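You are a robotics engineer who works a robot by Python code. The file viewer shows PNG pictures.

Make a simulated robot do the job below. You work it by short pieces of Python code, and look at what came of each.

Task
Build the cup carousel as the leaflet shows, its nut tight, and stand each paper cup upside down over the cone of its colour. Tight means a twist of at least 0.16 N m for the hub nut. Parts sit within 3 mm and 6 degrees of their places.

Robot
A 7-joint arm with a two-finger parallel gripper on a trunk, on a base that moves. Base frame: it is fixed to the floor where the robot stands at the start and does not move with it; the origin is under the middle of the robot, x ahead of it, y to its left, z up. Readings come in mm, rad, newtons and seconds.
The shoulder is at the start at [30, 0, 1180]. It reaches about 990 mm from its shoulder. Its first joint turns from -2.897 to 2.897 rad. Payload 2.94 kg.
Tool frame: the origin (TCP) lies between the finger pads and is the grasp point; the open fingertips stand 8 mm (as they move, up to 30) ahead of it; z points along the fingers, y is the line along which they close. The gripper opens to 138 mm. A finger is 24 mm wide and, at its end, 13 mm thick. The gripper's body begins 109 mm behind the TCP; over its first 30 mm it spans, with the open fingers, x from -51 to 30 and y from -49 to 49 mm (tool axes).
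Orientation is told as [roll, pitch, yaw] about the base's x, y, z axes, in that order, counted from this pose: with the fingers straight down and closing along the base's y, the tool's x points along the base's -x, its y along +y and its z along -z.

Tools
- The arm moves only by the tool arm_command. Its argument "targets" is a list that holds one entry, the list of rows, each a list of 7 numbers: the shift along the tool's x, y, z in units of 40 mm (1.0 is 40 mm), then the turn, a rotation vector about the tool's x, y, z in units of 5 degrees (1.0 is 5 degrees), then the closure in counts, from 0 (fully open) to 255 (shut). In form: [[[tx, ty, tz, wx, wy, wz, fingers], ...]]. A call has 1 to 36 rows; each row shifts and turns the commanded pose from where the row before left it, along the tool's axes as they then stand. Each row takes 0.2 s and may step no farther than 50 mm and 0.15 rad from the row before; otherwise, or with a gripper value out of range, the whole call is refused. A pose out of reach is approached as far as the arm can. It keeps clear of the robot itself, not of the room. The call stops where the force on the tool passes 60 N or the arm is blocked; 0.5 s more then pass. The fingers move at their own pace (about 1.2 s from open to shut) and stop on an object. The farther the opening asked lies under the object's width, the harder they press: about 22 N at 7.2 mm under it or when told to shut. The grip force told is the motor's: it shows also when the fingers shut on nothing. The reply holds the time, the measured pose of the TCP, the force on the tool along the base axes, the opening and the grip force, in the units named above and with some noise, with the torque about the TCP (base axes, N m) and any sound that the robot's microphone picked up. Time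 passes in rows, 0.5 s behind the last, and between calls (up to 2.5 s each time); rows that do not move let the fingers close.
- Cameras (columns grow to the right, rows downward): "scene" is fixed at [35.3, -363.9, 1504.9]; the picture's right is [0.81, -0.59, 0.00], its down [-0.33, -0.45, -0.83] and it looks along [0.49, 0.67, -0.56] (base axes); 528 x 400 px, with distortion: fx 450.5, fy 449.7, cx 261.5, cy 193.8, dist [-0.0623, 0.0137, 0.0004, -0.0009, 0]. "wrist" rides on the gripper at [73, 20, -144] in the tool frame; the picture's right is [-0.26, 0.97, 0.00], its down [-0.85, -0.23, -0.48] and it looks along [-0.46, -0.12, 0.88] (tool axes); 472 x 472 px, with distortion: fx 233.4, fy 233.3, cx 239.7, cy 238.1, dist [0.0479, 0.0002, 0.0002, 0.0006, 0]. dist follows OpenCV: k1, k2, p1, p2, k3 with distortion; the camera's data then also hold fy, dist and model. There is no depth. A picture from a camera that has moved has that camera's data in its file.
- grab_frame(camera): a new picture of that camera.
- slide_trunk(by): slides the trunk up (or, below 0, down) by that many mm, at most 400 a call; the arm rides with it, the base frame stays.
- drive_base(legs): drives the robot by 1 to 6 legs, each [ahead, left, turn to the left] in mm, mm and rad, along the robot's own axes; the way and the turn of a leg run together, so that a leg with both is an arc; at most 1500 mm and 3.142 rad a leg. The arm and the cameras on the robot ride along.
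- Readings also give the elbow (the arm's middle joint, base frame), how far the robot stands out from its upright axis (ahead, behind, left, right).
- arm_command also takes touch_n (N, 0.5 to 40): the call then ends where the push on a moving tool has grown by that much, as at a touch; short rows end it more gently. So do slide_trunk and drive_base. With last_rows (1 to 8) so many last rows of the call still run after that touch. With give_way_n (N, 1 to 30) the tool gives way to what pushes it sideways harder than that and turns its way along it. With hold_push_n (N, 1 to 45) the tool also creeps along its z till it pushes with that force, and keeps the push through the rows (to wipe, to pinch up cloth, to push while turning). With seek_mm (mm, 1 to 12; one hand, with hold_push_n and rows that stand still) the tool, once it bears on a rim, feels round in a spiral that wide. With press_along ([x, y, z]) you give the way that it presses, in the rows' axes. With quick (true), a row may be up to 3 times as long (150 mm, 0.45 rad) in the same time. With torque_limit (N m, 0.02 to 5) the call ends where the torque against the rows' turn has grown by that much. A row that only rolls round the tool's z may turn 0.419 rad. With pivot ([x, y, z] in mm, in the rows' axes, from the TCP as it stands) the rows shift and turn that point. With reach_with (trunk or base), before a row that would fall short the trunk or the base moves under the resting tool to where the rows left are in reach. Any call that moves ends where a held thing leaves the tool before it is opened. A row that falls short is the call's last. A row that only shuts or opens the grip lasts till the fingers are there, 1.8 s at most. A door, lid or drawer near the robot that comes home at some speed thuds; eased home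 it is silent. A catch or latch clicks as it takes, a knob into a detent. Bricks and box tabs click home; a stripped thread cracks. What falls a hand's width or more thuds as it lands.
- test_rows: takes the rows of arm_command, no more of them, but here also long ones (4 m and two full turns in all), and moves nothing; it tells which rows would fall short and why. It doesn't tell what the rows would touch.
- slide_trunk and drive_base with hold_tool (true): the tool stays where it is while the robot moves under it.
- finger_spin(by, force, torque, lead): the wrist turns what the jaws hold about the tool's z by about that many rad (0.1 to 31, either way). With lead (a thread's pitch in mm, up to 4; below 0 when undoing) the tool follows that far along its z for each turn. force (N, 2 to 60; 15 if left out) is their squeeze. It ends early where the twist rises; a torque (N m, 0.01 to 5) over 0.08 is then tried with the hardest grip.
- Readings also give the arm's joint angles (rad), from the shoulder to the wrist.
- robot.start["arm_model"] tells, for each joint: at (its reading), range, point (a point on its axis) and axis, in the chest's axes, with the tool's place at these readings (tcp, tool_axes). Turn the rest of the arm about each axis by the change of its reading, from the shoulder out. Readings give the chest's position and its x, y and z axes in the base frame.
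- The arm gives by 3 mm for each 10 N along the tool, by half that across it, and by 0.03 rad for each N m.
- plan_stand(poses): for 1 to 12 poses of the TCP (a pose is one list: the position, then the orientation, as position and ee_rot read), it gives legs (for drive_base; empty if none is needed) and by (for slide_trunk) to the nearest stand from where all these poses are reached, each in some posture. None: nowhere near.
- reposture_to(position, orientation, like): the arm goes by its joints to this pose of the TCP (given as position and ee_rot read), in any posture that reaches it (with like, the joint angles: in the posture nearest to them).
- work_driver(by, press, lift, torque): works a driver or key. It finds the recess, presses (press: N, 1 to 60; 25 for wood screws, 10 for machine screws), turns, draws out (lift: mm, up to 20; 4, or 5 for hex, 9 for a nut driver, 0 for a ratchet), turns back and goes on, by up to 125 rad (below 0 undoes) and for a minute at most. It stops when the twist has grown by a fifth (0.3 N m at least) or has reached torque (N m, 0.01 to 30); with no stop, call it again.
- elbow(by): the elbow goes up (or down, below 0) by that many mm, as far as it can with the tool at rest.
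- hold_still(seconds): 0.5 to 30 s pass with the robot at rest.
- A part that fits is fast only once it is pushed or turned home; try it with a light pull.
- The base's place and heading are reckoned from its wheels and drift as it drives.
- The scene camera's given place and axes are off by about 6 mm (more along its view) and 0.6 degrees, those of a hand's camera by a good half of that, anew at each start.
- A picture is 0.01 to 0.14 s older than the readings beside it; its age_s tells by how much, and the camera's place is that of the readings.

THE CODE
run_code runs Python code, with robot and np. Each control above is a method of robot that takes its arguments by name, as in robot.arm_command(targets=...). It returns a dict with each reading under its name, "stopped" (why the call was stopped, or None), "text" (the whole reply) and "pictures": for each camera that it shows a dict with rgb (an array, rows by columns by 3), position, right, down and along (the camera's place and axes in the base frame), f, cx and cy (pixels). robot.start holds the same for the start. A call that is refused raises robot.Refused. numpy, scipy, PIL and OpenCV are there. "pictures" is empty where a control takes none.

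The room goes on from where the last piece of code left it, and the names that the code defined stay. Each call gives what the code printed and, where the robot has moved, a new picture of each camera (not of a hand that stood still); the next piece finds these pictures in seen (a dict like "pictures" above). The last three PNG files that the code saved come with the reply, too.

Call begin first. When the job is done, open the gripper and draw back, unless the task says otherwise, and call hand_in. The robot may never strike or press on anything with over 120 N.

Request:
begin()

```text
The code runs in /workdir/runs/start0.
t: 0.0
position: [214.8, 341.8, 1160.8]
ee_rot: [-0.019, 0.018, -0.025]
wrist_force: [0.5, 0.2, -0.4]
ft_torque: [-0.01, 0.0, -0.01]
opening: 138.2
finger_force: 0.1
joint angles: [-0.501, 0.084, 0.604, 1.895, -0.044, 1.201, 1.143]
elbow: [70.8, 44.6, 1536.0]
trunk travel left (down, up): [-400.0, 54.0]
robot x, y, heading: [0.9, -0.2, -0.007]
stands out: [283.0, 283.0, 437.0, 283.0]
chest position: [-0.6, -1.3, 1180.7]
chest axes: [[1.0, 0.0, 0.0], [0.0, 1.0, 0.0], [0.0, 0.0, 1.0]]
at 0 s; pictures: scene, wrist
```

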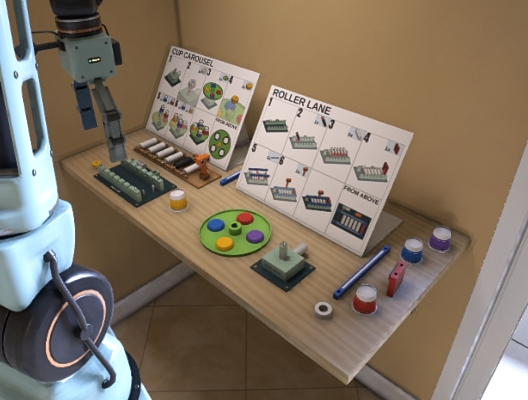

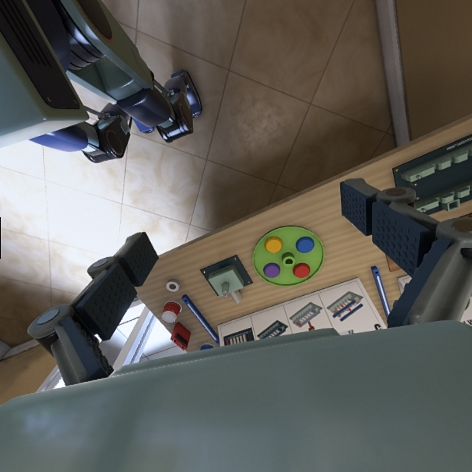

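```python
from PIL import Image
import cv2
print(robot.start.keys())
for k,v in robot.start.items():
    if k not in('pictures','text'): print(k, v)
for c,p in robot.start['pictures'].items():
    print(c,{k:v for k,v in p.items() if k!='rgb'})
def save(p,name,box=None,s=3):
    im=Image.fromarray(p['rgb'] if isinstance(p,dict) else p)
    if box: im=im.crop(box)
    im=im.resize((int(im.width*s),int(im.height*s)),Image.BICUBIC); im.save(name)
P=robot.start['pictures']
save(P['scene'],'a.png',s=3)
save(P['scene'],'b.png',(135,35,275,185),s=7)
```

```text
dict_keys(['stopped', 'text', 't', 'position', 'ee_rot', 'wrist_force', 'ft_torque', 'opening', 'finger_force', 'joint angles', 'elbow', 'trunk travel left (down, up)', 'robot x, y, heading', 'stands out', 'chest position', 'chest axes', 'pictures', 'arm_model'])
stopped None
t 0.0
position [214.8, 341.8, 1160.8]
ee_rot [-0.019, 0.018, -0.025]
wrist_force [0.5, 0.2, -0.4]
ft_torque [-0.01, 0.0, -0.01]
opening 138.2
finger_force 0.1
joint angles [-0.501, 0.084, 0.604, 1.895, -0.044, 1.201, 1.143]
elbow [70.8, 44.6, 1536.0]
trunk travel left (down, up) [-400.0, 54.0]
robot x, y, heading [0.9, -0.2, -0.007]
stands out [283.0, 283.0, 437.0, 283.0]
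chest position [-0.6, -1.3, 1180.7]
chest axes [[1.0, 0.0, 0.0], [0.0, 1.0, 0.0], [0.0, 0.0, 1.0]]
arm_model {'at': [-0.50073, 0.0843, 0.60371, 1.8963, -0.04381, 1.20148, 1.14337], 'range': [[-2.86234, 2.86234], [-1.46608, 2.05949], [-2.56563, 2.56563], [0.03491, 2.56563], [-2.86234, 2.86234], [-2.00713, 2.00713], [-3.00197, 3.00197]], 'point': [[30.0, 0.0, -140.0], [30.0, 0.0, 0.0], [38.0, 4.4, 107.6], [71.9, 45.1, 356.4], [124.0, 149.3, 344.8], [219.2, 347.3, 253.4], [217.9, 346.0, 183.4]], 'axis': [[0.0, 0.0, -1.0], [-0.4801, 0.8772, 0.0], [0.0738, 0.0404, 0.9964], [-0.8914, 0.4506, 0.0478], [0.4, 0.8321, -0.3843], [-0.8999, 0.436, 0.0074], [-0.0176, -0.0194, -0.9997]], 'slides': [False, False, False, False, False, False, False], 'tcp': [214.4, 342.1, -18.5], 'tool_axes': [[-0.9996, 0.0238, 0.0171], [0.0235, 0.9995, -0.0198], [-0.0176, -0.0194, -0.9997]]}
scene {'position': array([  35.3, -363.9, 1504.9]), 'right': array([ 0.8073, -0.5902,  0.    ]), 'down': array([-0.3326, -0.4549, -0.8261]), 'along': array([ 0.4876,  0.6669, -0.5635]), 'f': 450.5, 'cx': 261.5, 'cy': 193.8, 'fy': 449.7, 'dist': array([-0.0623,  0.0137,  0.0004, -0.0009,  0.    ]), 'model': 'radial', 'age_s': 0.048}
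wrist {'position': array([ 144.1,  367.1, 1306.2]), 'right': array([ 0.2839,  0.9586, -0.0237]), 'down': array([ 0.8516, -0.2407,  0.4658]), 'along': array([ 0.4407, -0.1525, -0.8846]), 'f': 233.4, 'cx': 239.7, 'cy': 238.1, 'fy': 233.3, 'dist': array([0.0479, 0.0002, 0.0002, 0.0006, 0.    ]), 'model': 'radial', 'age_s': 0.048}
at 0 s; pictures: a.png, b.png
```

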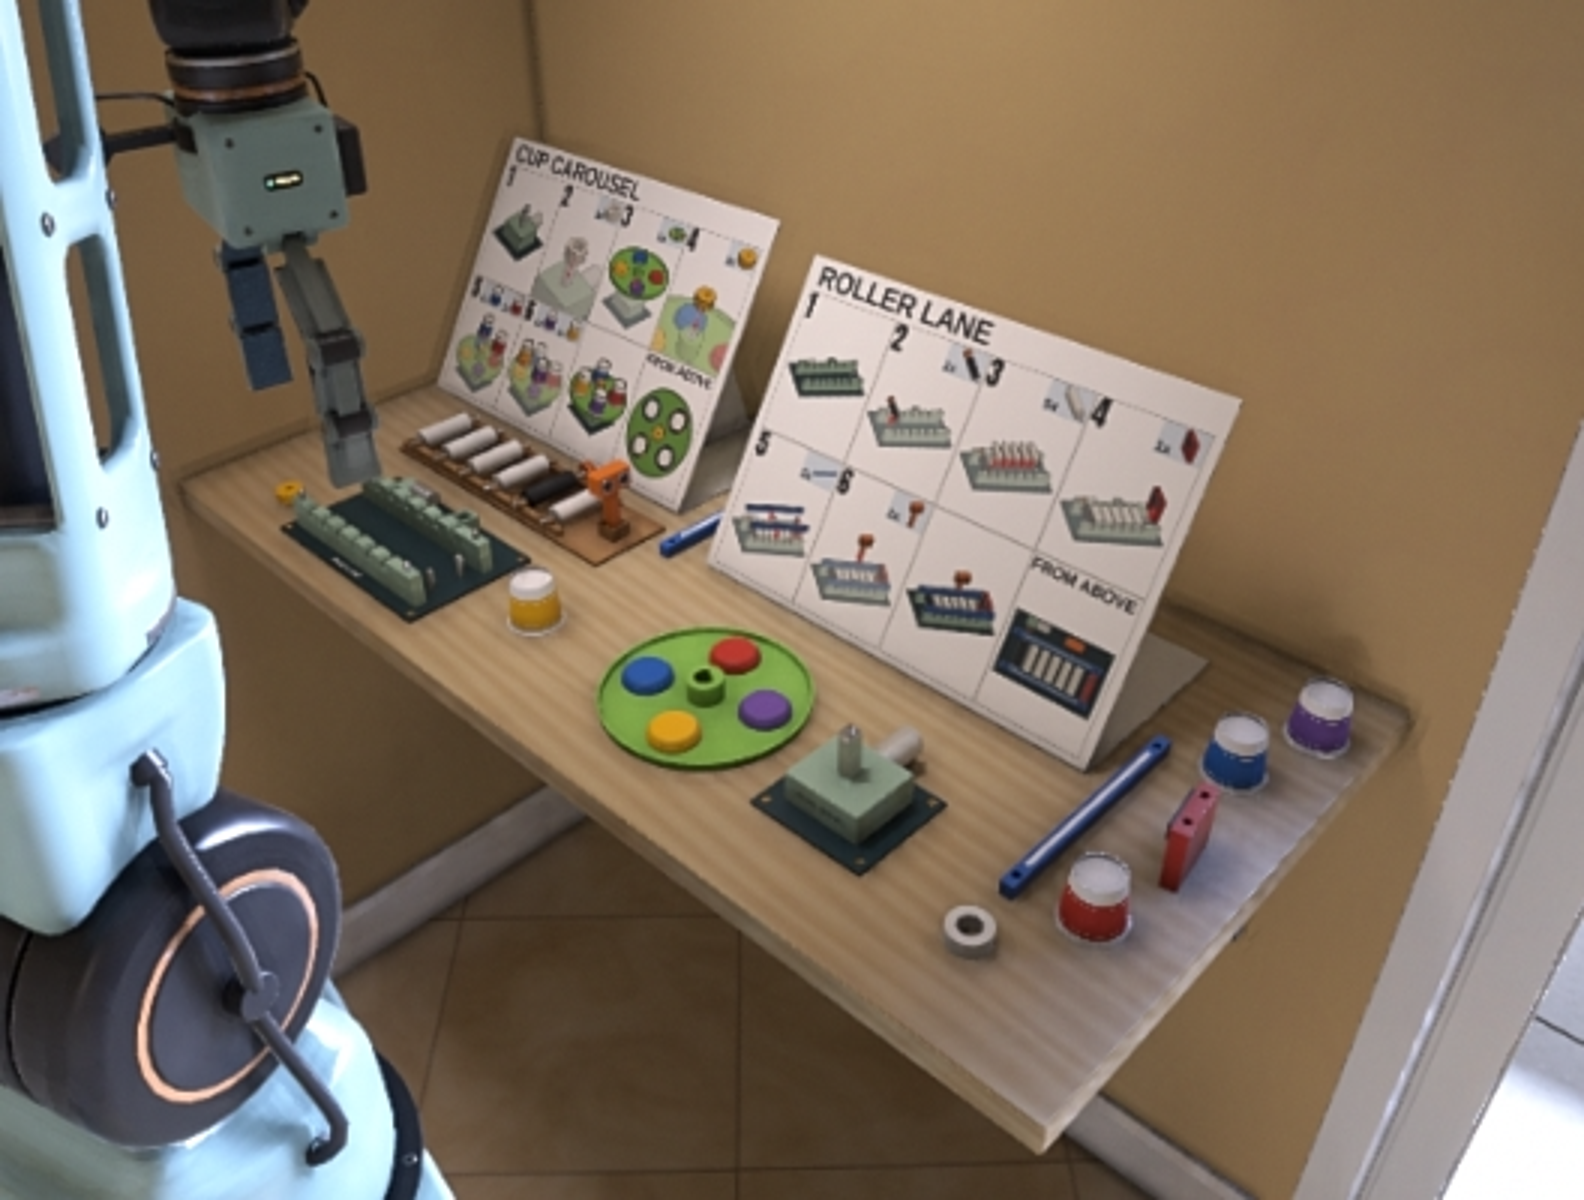

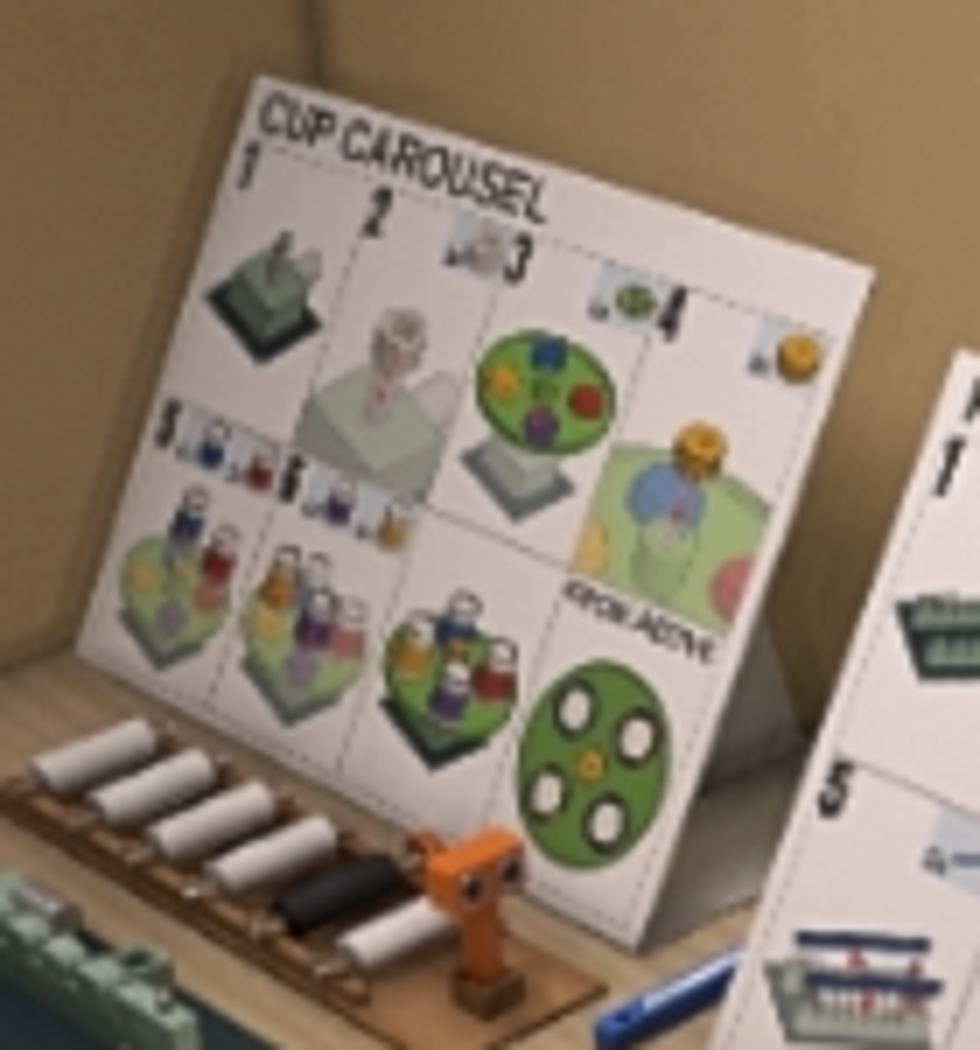

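```python
from scipy.spatial.transform import Rotation as Rot
R0=np.diag([-1.,1,-1])
def Rof(e): return Rot.from_euler('xyz',e).as_matrix()@R0
def eof(R): return Rot.from_matrix(R@R0).as_euler('xyz')
def KD(p): return np.array([[p['f'],0,p['cx']],[0,p.get('fy',p['f']),p['cy']],[0,0,1.]]),np.array(p['dist'],float)
def CM(p):
    M=np.array([p['right'],p['down'],p['along']],float).T
    U,S,V=np.linalg.svd(M); return U@V
def ray(p,u,v):
    K,D=KD(p)
    x=cv2.undistortPoints(np.array([[[u,v]]],float),K,D)[0,0]
    d=CM(p)@np.array([x[0],x[1],1]); return np.array(p['position'],float),d/np.linalg.norm(d)
def proj(p,X):
    K,D=KD(p); X=np.atleast_2d(np.array(X,float))
    Xc=(X-np.array(p['position']))@CM(p)
    return cv2.projectPoints(Xc,np.zeros(3),np.zeros(3),K,D)[0].reshape(-1,2)
def onz(p,u,v,z):
    o,d=ray(p,u,v); return o+d*(z-o[2])/d[2]
def tri(*obs):
    A=np.zeros((3,3));b=np.zeros(3);rs=[]
    for p,u,v in obs:
        o,d=ray(p,u,v);M=np.eye(3)-np.outer(d,d);A+=M;b+=M@o;rs.append((o,M))
    X=np.linalg.solve(A,b)
    return X.round(1),[round(float(np.linalg.norm(M@(X-o))),1) for o,M in rs]
S0=P['scene'];W0=P['wrist']
for n,a,b in [('yel',(224.5,243),(274,245)),('blue',(215.5,224.5),(305,245)),('red',(245,218),(301.5,270)),('pur',(255,236),(271.5,270)),('spacer',(323,308.5),(172,286))]:
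    print(n,tri((S0,*a),(W0,*b)))
save(W0,'a.png',(120,130,472,360),4)
```

```text
yel (array([446.9, 356. , 795. ]), [5.2, 5.2])
blue (array([467.2, 430. , 795.2]), [4.9, 4.9])
red (array([543.2, 409.4, 793.1]), [6.0, 6.0])
pur (array([520.4, 332.9, 795.3]), [5.8, 5.8])
spacer (array([492.6,  58.4, 803.9]), [5.5, 5.5])
at 0 s; pictures: a.png
```

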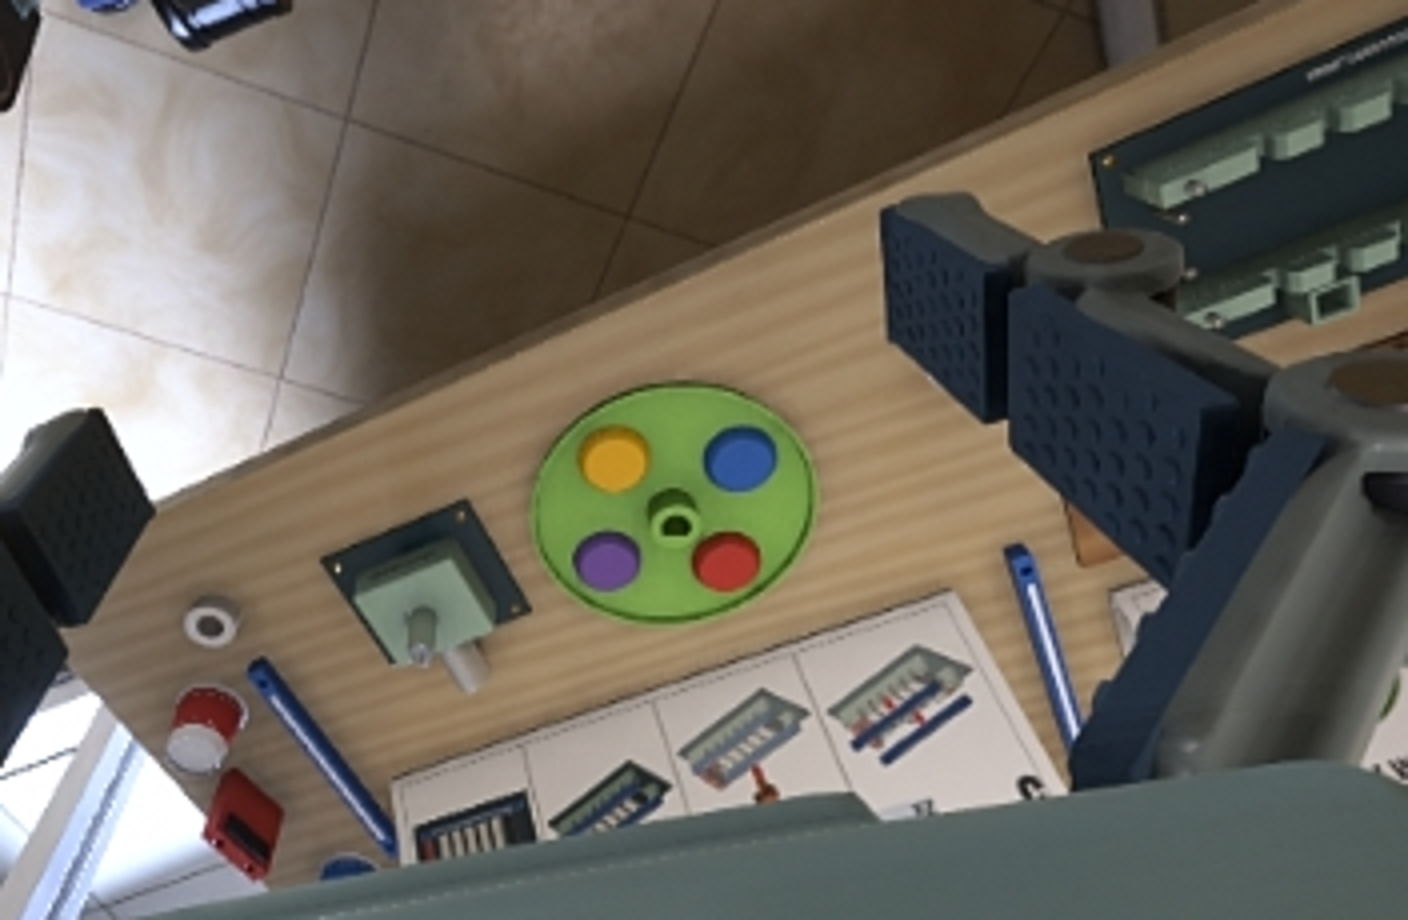

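```python
for n,a,z in [('tab FR',(1043,1130),780),('tab BR',(1412,718),780),('tab FL',(180,485),780),('nut',(290,492),790),('ycup',(536,615),780),('rcup',(1095,920),780),('bcup',(1235,772),780),('pcup',(1319,735),780),
 ('base c1',(752,800),780),('base c2',(862,873),780),('base c3',(946,803),780),('leaf1 L',(438,385),780),('leaf1 R',(680,512),780),('leaf2 L',(708,565),780),('leaf2 R',(1087,770),780),('redblock',(1170,890),780),('redblock2',(1212,830),780),('bar',(1008,890),780),('bar2',(1165,745),780),('lane',(408,620),780),('lane',(281,528),780),('lane',(530,560),780)]:
    print(n,onz(S0,a[0]/3,a[1]/3,z).round())
```

```text
tab FR [442. -71. 780.]
tab BR [968.  19. 780.]
tab FL [ 246. 1027.  780.]
nut [334. 923. 790.]
ycup [446. 585. 780.]
rcup [589.  26. 780.]
bcup [793.  66. 780.]
pcup [885.  53. 780.]
base c1 [466. 267. 780.]
base c2 [486. 158. 780.]
base c3 [584. 176. 780.]
leaf1 L [ 573. 1086.  780.]
leaf1 R [651. 660. 780.]
leaf2 L [619. 561. 780.]
leaf2 R [699. 138. 780.]
redblock [654.  13. 780.]
redblock2 [726.  34. 780.]
bar [560.  83. 780.]
bar2 [773. 121. 780.]
lane [347. 647. 780.]
lane [306. 875. 780.]
lane [484. 671. 780.]
at 0 s; pictures: none, as the robot has not moved
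```

```python
last=dict(robot.start); G=[0]
def upd(r,show=True):
    global last
    last=r
    if show: print('pos',r['position'],'rot',r['ee_rot'],'F',r['wrist_force'],'T',r['ft_torque'],'open',r['opening'],'ff',r['finger_force'],'stop',r['stopped'])
    return r
def pose(): return np.array(last['position'],float),Rof(last['ee_rot'])
def mkrows(p0,Ra,p1,Rb,g,step=30,astep=0.12,n=None):
    p0=np.array(p0,float);p1=np.array(p1,float)
    rv=Rot.from_matrix(Ra.T@Rb).as_rotvec()
    if n is None: n=max(1,int(np.ceil(np.linalg.norm(p1-p0)/step)),int(np.ceil(np.linalg.norm(rv)/astep)))
    rows=[];R=Ra.copy();dR=Rot.from_rotvec(rv/n).as_matrix()
    for i in range(n):
        t=R.T@((p1-p0)/n)
        rows.append([*(t/40),*(np.degrees(rv/n)/5),g]); R=R@dR
    return [[float(x) for x in r] for r in rows]
def cmd(rows,show=True,**kw):
    return upd(robot.arm_command(targets=[rows],**kw),show)
def move(p=None,R=None,g=None,step=30,astep=0.12,still=0,show=True,**kw):
    p0,Ra=pose()
    if p is None:p=p0
    if R is None:R=Ra
    if g is not None:G[0]=g
    rows=mkrows(p0,Ra,p,R,G[0],step,astep)+[[0,0,0,0,0,0,G[0]]]*still
    while rows:
        r=cmd(rows[:36],show and len(rows)<=36,**kw); rows=rows[36:]
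        if r['stopped']:
            print('STOP',r['text']);break
    return r
def test(p,R):
    p0,Ra=pose()
    return robot.test_rows(targets=[mkrows(p0,Ra,p,R,G[0],100,0.3)])['text']
def Rd(yaw=0,pitch=0,roll=0): return Rof(np.radians([roll,pitch,yaw]))
r=upd(robot.drive_base(legs=[[0,0,0.183],[70,394,0]]))
print(r['text'])
```

```text
pos [146.1, 776.9, 1161.2] rot [-0.021, 0.018, 0.161] F [0.4, 0.4, -0.3] T [-0.03, 0.08, -0.02] open 138.2 ff 0.0 stop None
t: 4.5
position: [146.1, 776.9, 1161.2]
ee_rot: [-0.021, 0.018, 0.161]
wrist_force: [0.4, 0.4, -0.3]
ft_torque: [-0.03, 0.08, -0.02]
opening: 138.2
finger_force: 0.0
joint angles: [-0.501, 0.086, 0.604, 1.895, -0.044, 1.203, 1.143]
elbow: [62.1, 458.0, 1535.3]
trunk travel left (down, up): [-400.0, 54.0]
robot x, y, heading: [1.6, 401.5, 0.188]
stands out: [283.0, 283.0, 437.0, 283.0]
chest position: [-1.0, 400.0, 1179.2]
chest axes: [[0.9826, 0.1856, -0.0003], [-0.1856, 0.9826, -0.0004], [0.0003, 0.0005, 1.0]]
at 5 s; pictures: scene, wrist
```

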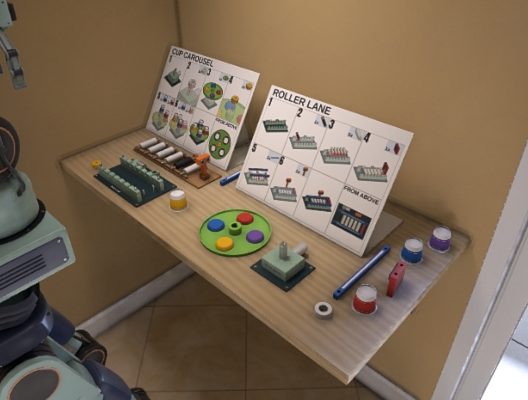

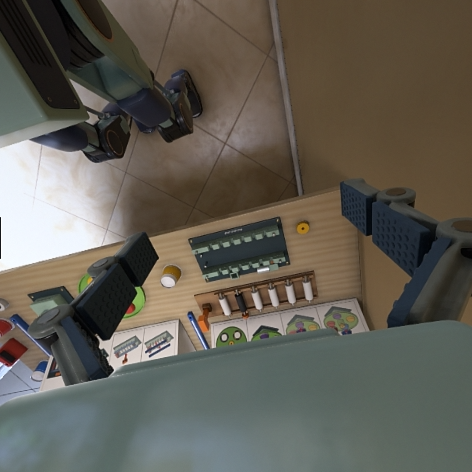

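```python
print(test([520,840,1060],Rd(10,-60)))
move([520,840,1060],Rd(10,-60))
print(last['joint angles'],last['elbow'])
```

```text
every row is in reach
pos [518.7, 837.0, 1059.1] rot [0.009, -1.043, 0.169] F [-0.1, -0.3, 0.7] T [0.0, 0.0, 0.05] open 138.2 ff 0.0 stop None
[-0.71, 0.604, 0.108, 1.904, -1.876, 0.754, 2.405] [167.8, 593.5, 1457.4]
at 8 s; pictures: scene, wrist
```

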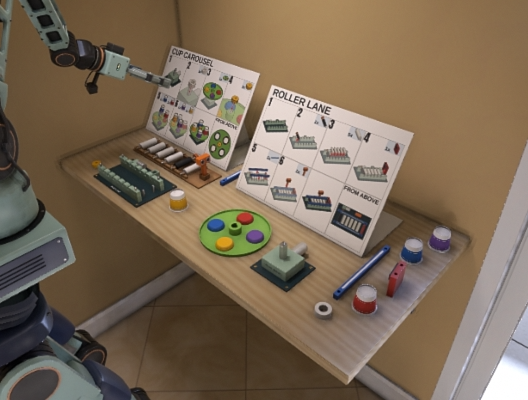

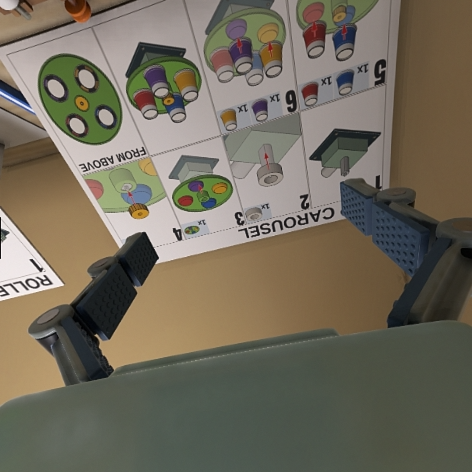

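```python
L1=seen['wrist']
r=move([560,850,1000],Rd(10,-58))
L2=r['pictures']['wrist']
Image.fromarray(L2['rgb']).crop((0,0,472,330)).rotate(180).resize((1652,1155),Image.LANCZOS).save('a.png')
```

```text
pos [559.2, 852.2, 1001.8] rot [-0.001, -1.02, 0.175] F [-0.2, -0.5, 0.3] T [-0.01, 0.01, 0.01] open 138.2 ff 0.0 stop None
Traceback (most recent call last):
  File "code6", line 4, in <module>
    L2=r['pictures']['wrist']
       ~~~~~~~~~~~~~^^^^^^^^^
KeyError: 'wrist'
at 9 s; pictures: scene, wrist
```

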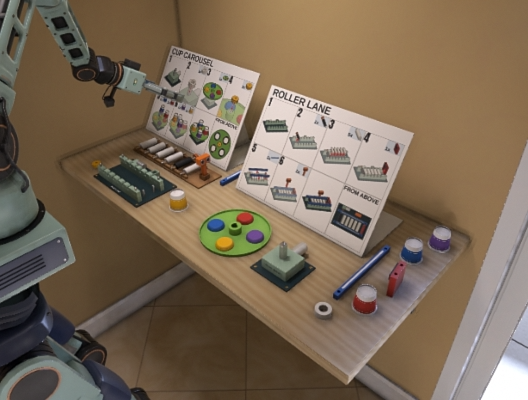

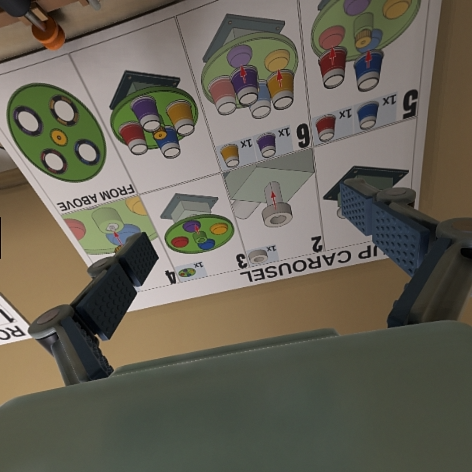

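```python
def grab(c='wrist'):
    r=robot.grab_frame(camera=c); return r['pictures'][c]
L2=grab()
Image.fromarray(L2['rgb']).crop((0,0,472,330)).rotate(180).resize((1652,1155),Image.LANCZOS).save('a.png')
Image.fromarray(L1['rgb']).crop((60,90,410,270)).rotate(180).resize((1750,900),Image.LANCZOS).save('b.png')
```

```text
at 9 s; pictures: a.png, b.png
```

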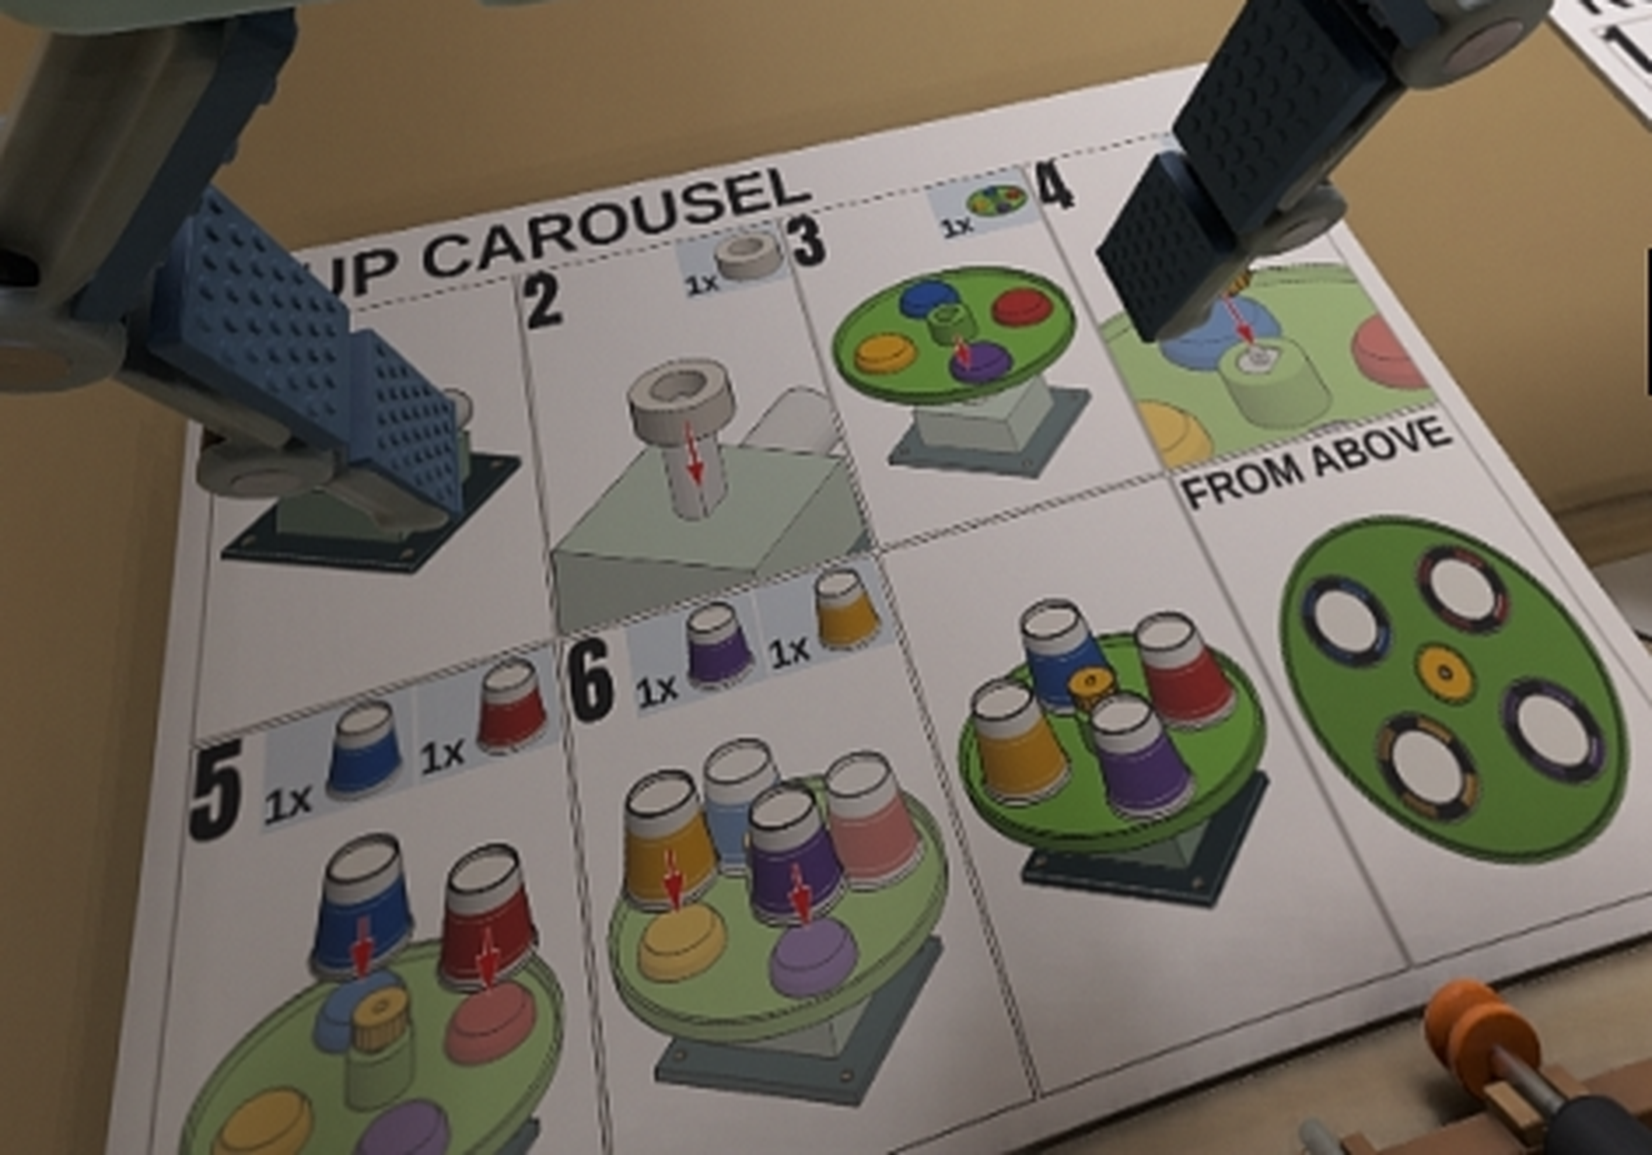

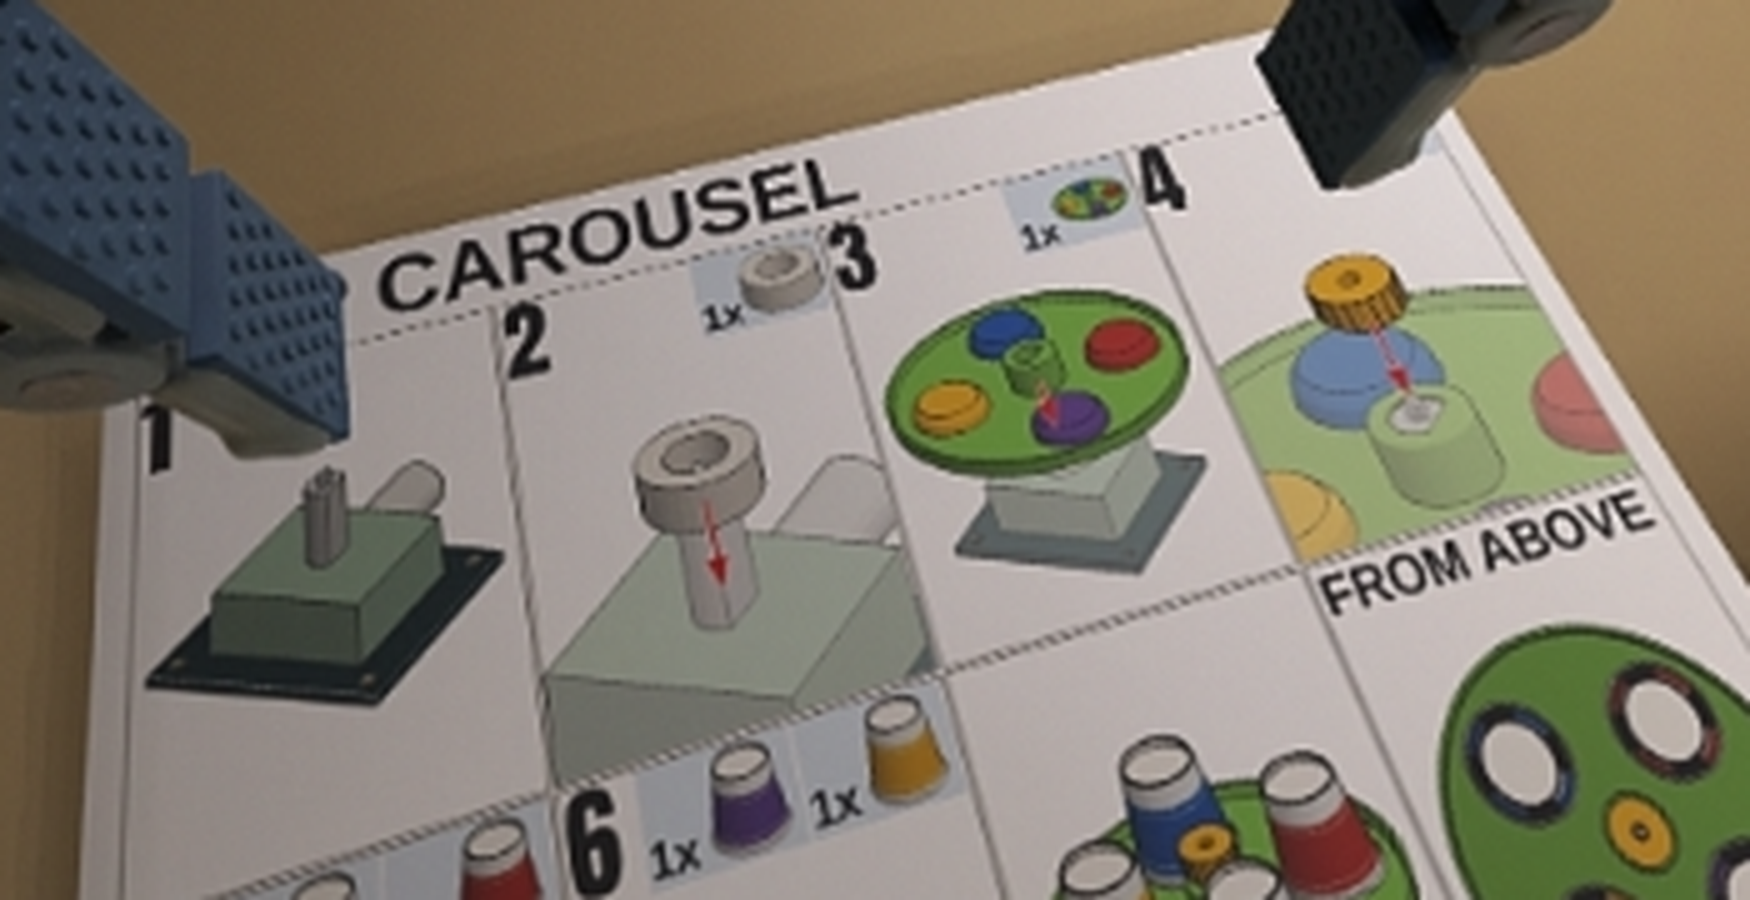

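```python
move([450,860,1010],Rd(10,-30))
move([360,915,880],Rd(10,0),still=2)
N1=grab(); print(last['joint angles'],last['elbow'])
save(N1,'a.png',(120,80,360,320),5)
```

```text
pos [452.4, 857.8, 1010.3] rot [-0.002, -0.521, 0.175] F [-0.6, 1.1, 0.2] T [0.02, 0.02, 0.04] open 138.2 ff 0.1 stop None
pos [360.2, 915.6, 878.0] rot [0.0, -0.002, 0.17] F [0.1, -0.5, 0.0] T [0.03, 0.0, 0.01] open 138.2 ff 0.1 stop None
[-0.459, 1.082, 0.618, 1.288, -0.67, 0.972, 1.213] [278.8, 619.5, 1323.8]
at 12 s; pictures: scene, wrist, a.png
```

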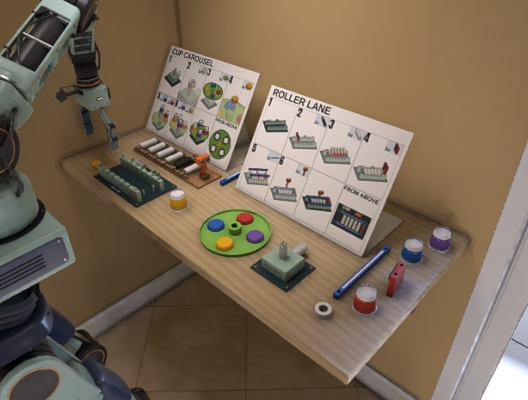

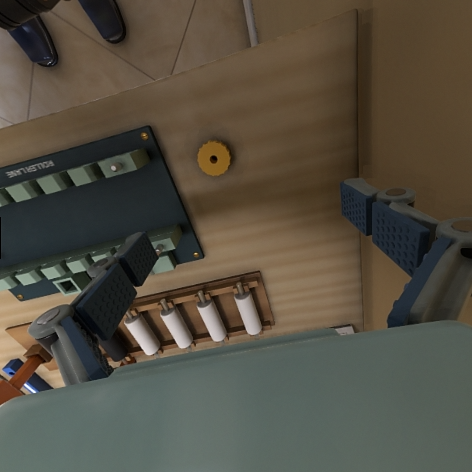

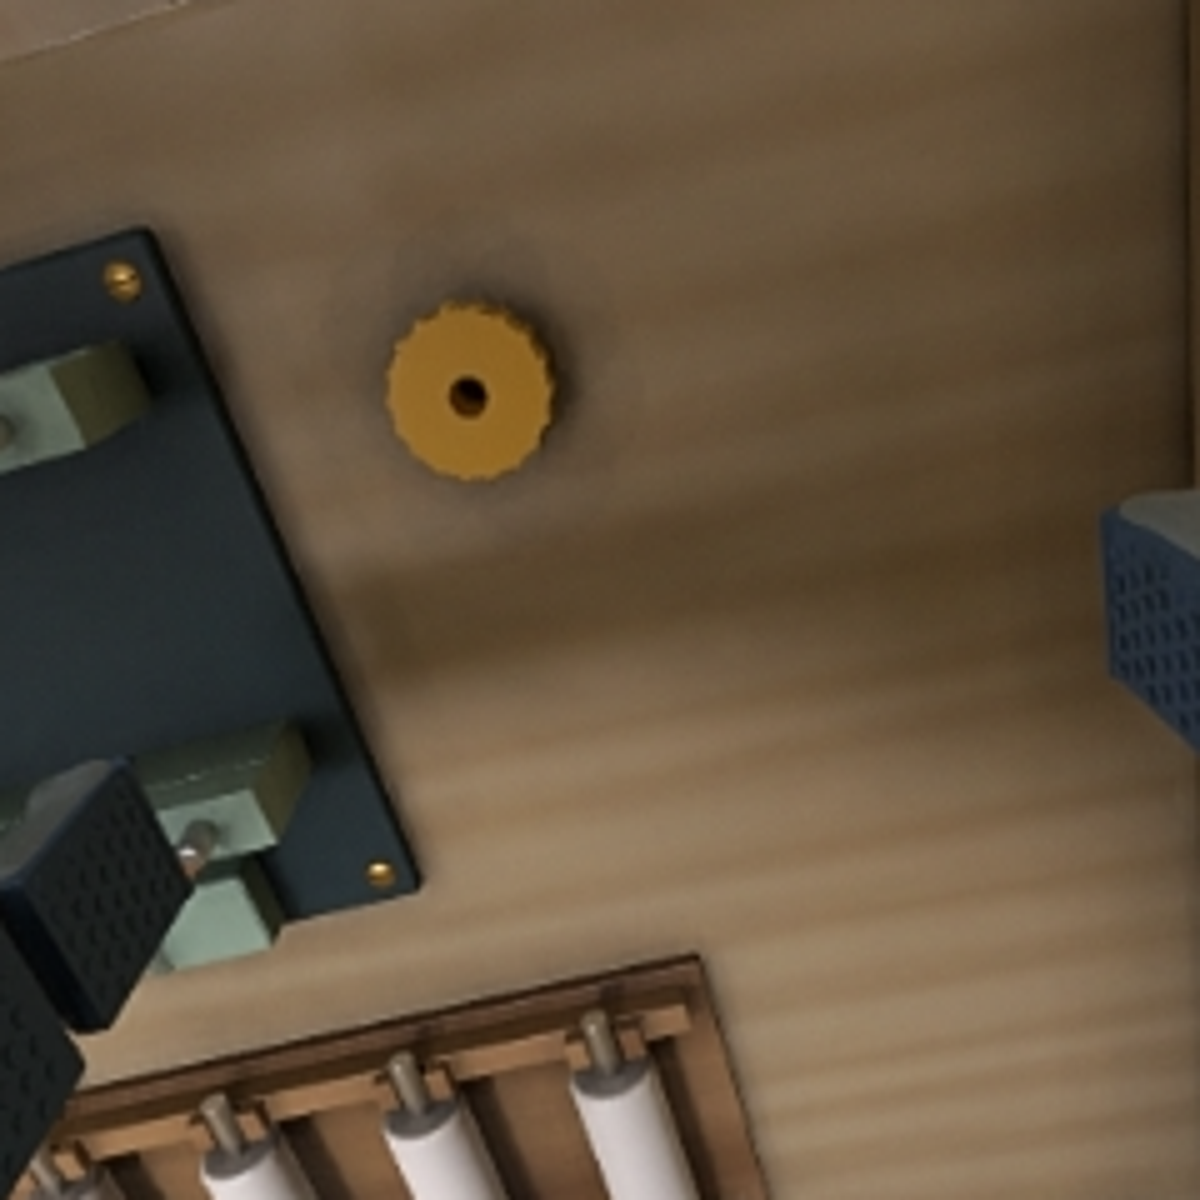

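```python
r=robot.grab_frame(camera='wrist'); print(r.keys()); print(r['text'])
def grab(c='wrist'):
    r=robot.grab_frame(camera=c); p=r['pictures'][c]
    src=r if 'position' in r else last
    p['tp']=np.array(src['position'],float);p['tR']=Rof(src['ee_rot']);return p
move([380,850,1000],Rd(10,0))
move([500,400,980],Rd(10,0),still=2)
T1=grab()
move([530,230,960],Rd(10,0),still=2)
B1=grab(); print(last['joint angles'],last['elbow'])
save(T1,'a.png',(100,60,380,340),4)
save(B1,'b.png',(100,60,380,340),4)
```

```text
dict_keys(['stopped', 'text', 'taken', 'pictures'])
taken
pos [380.5, 848.5, 999.6] rot [0.004, 0.005, 0.181] F [0.2, 0.0, -0.6] T [0.03, -0.01, -0.01] open 138.2 ff 0.1 stop None
pos [498.1, 401.0, 984.4] rot [0.0, -0.006, 0.174] F [0.2, 0.0, -0.7] T [-0.01, 0.01, -0.02] open 138.2 ff 0.1 stop None
pos [530.3, 235.0, 960.5] rot [-0.002, 0.002, 0.174] F [0.1, -0.2, 0.7] T [0.02, -0.01, 0.0] open 138.2 ff 0.0 stop None
[0.993, 0.777, 0.684, 1.646, -0.585, 0.935, -0.079] [229.9, 225.4, 1417.5]
at 19 s; pictures: scene, wrist, a.png, b.png
```

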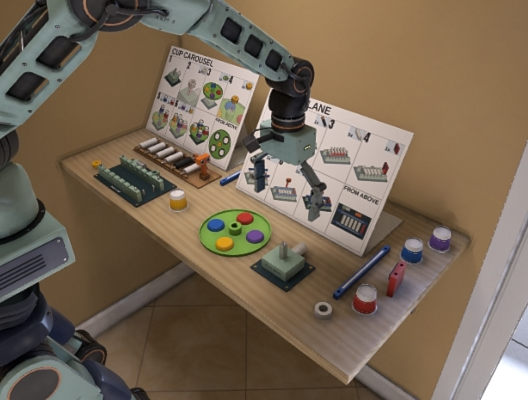

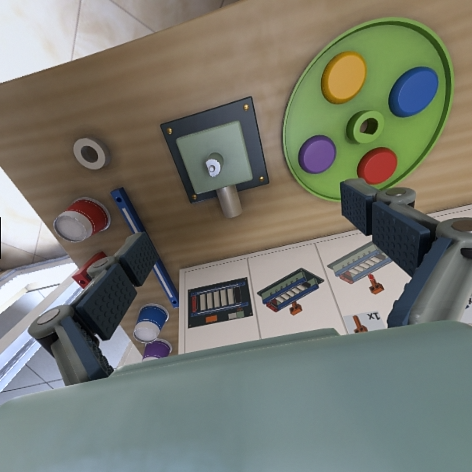

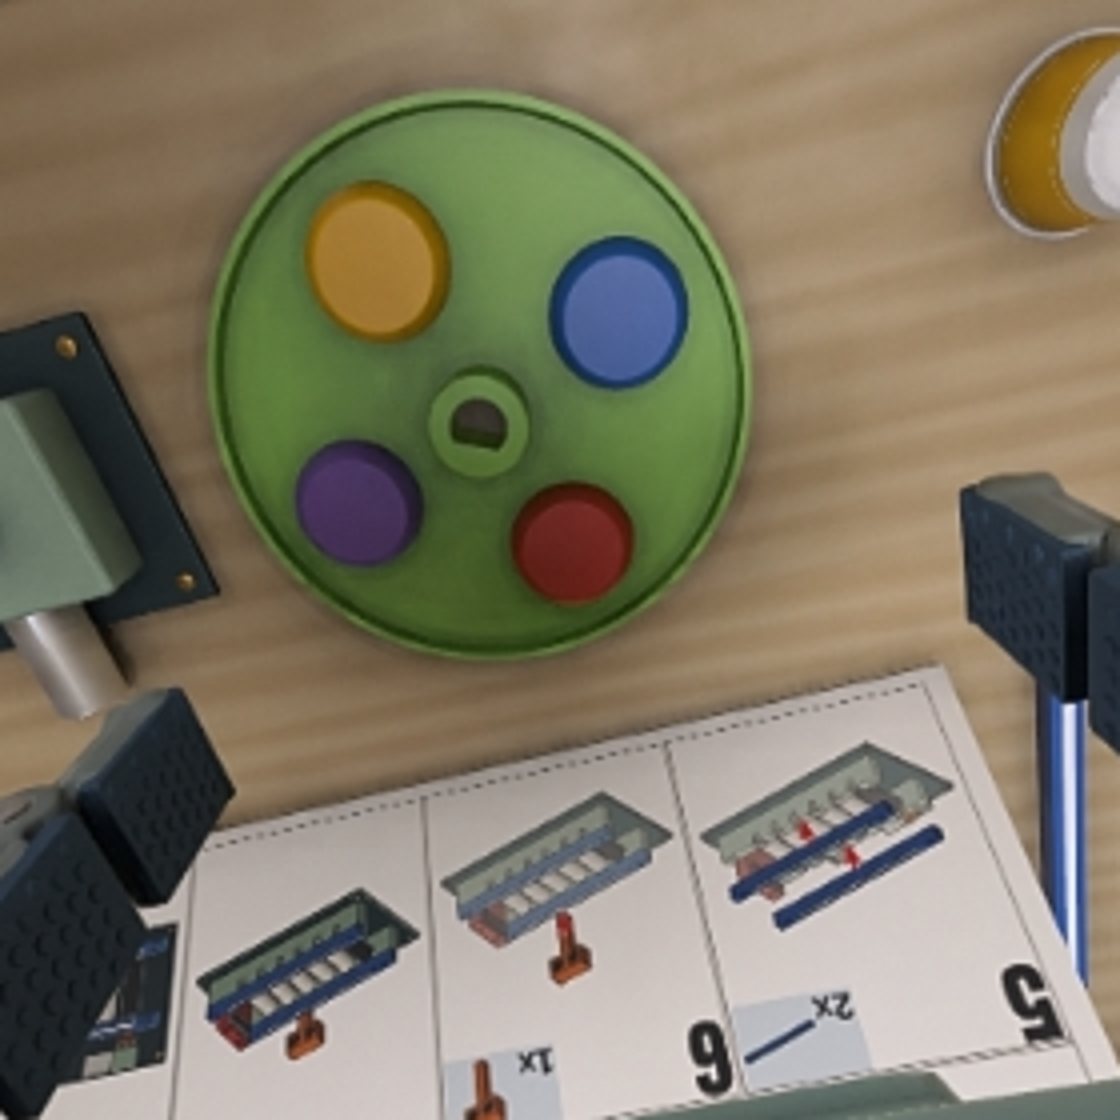

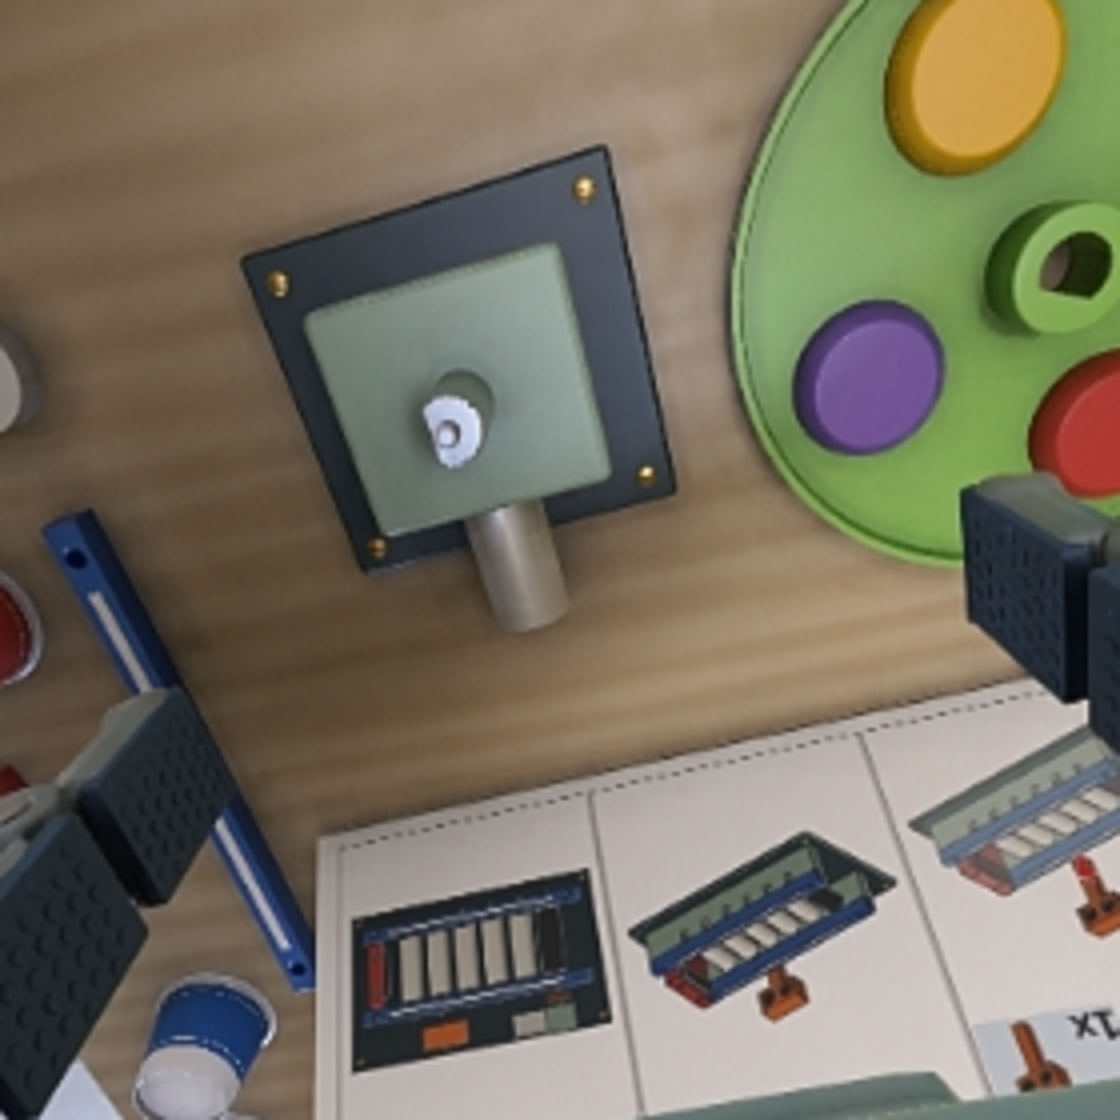

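```python
def goto(p,R,g=None,tol=0.8,step=30,astep=0.12,n=3,show=True):
    r=move(p,R,g,step=step,astep=astep,still=1,show=False)
    for i in range(n):
        if r['stopped']: break
        p0,Ra=pose()
        e=np.linalg.norm(p0-np.array(p)); a=np.linalg.norm(Rot.from_matrix(Ra.T@R).as_rotvec())
        if e<tol and a<0.006: break
        r=move(p,R,still=1,show=False)
    return upd(r,show)
def avgpose(n=4):
    ps=[];rs=[]
    for i in range(n):
        r=robot.hold_still(seconds=0.5); ps.append(r['position']);rs.append(r['ee_rot'])
    upd(r,False)
    return np.array(ps),np.array(rs)
ps,rs=avgpose(6);print(ps,rs)
for i in range(3):
    p=grab();print(p['position'],p['along'])
V=[B1]
for pos,yaw in [([530,220,910],10),([530,220,910],55),([530,220,910],100),([530,220,910],-35),([530,220,910],-80),([480,220,920],10),([580,240,930],10)]:
    goto(pos,Rd(yaw)); upd(robot.hold_still(seconds=0.5),False); V.append(grab())
im=np.vstack([np.hstack([v['rgb'] for v in V[:4]]),np.hstack([v['rgb'] for v in V[4:]])]);Image.fromarray(im).save('a.png')
```

```text
[[530.2 235.  960.5]
 [530.2 235.1 960.5]
 [530.2 235.1 960.5]
 [530.2 235.1 960.5]
 [530.2 235.1 960.5]
 [530.2 235.  960.5]] [[-0.004  0.002  0.174]
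 [-0.004  0.002  0.174]
 [-0.004  0.002  0.174]
 [-0.004  0.002  0.174]
 [-0.004  0.002  0.174]
 [-0.004  0.002  0.174]]
[ 455.1  242.9 1104.2] [ 0.4727 -0.0466 -0.88  ]
[ 455.1  242.9 1104.2] [ 0.4727 -0.0466 -0.88  ]
[ 455.1  242.9 1104.2] [ 0.4727 -0.0466 -0.88  ]
pos [530.3, 221.4, 909.7] rot [0.003, -0.004, 0.176] F [-0.3, -0.6, 0.0] T [0.03, 0.02, -0.01] open 138.2 ff 0.1 stop None
pos [530.1, 219.5, 910.4] rot [-0.005, 0.002, 0.959] F [-0.1, 0.4, -0.7] T [-0.03, 0.02, -0.01] open 138.2 ff 0.0 stop None
pos [530.8, 223.3, 910.9] rot [-0.001, -0.006, 1.747] F [0.4, -0.2, 0.3] T [0.04, 0.01, 0.0] open 138.2 ff 0.1 stop None
pos [530.3, 219.6, 909.4] rot [0.001, 0.005, -0.612] F [-0.2, -0.4, 0.3] T [0.02, -0.04, -0.02] open 138.2 ff 0.1 stop None
pos [530.2, 220.1, 909.7] rot [-0.002, -0.003, -1.394] F [0.8, -0.6, -1.0] T [0.03, 0.01, 0.03] open 138.2 ff 0.1 stop None
pos [479.2, 220.4, 919.9] rot [-0.004, -0.007, 0.17] F [0.1, 0.3, 0.3] T [0.02, 0.0, 0.01] open 138.2 ff 0.1 stop None
pos [579.1, 239.6, 930.9] rot [-0.001, -0.001, 0.173] F [0.4, -0.2, 0.1] T [0.01, -0.01, -0.01] open 138.2 ff 0.0 stop None
at 50 s; pictures: scene, wrist, a.png
```

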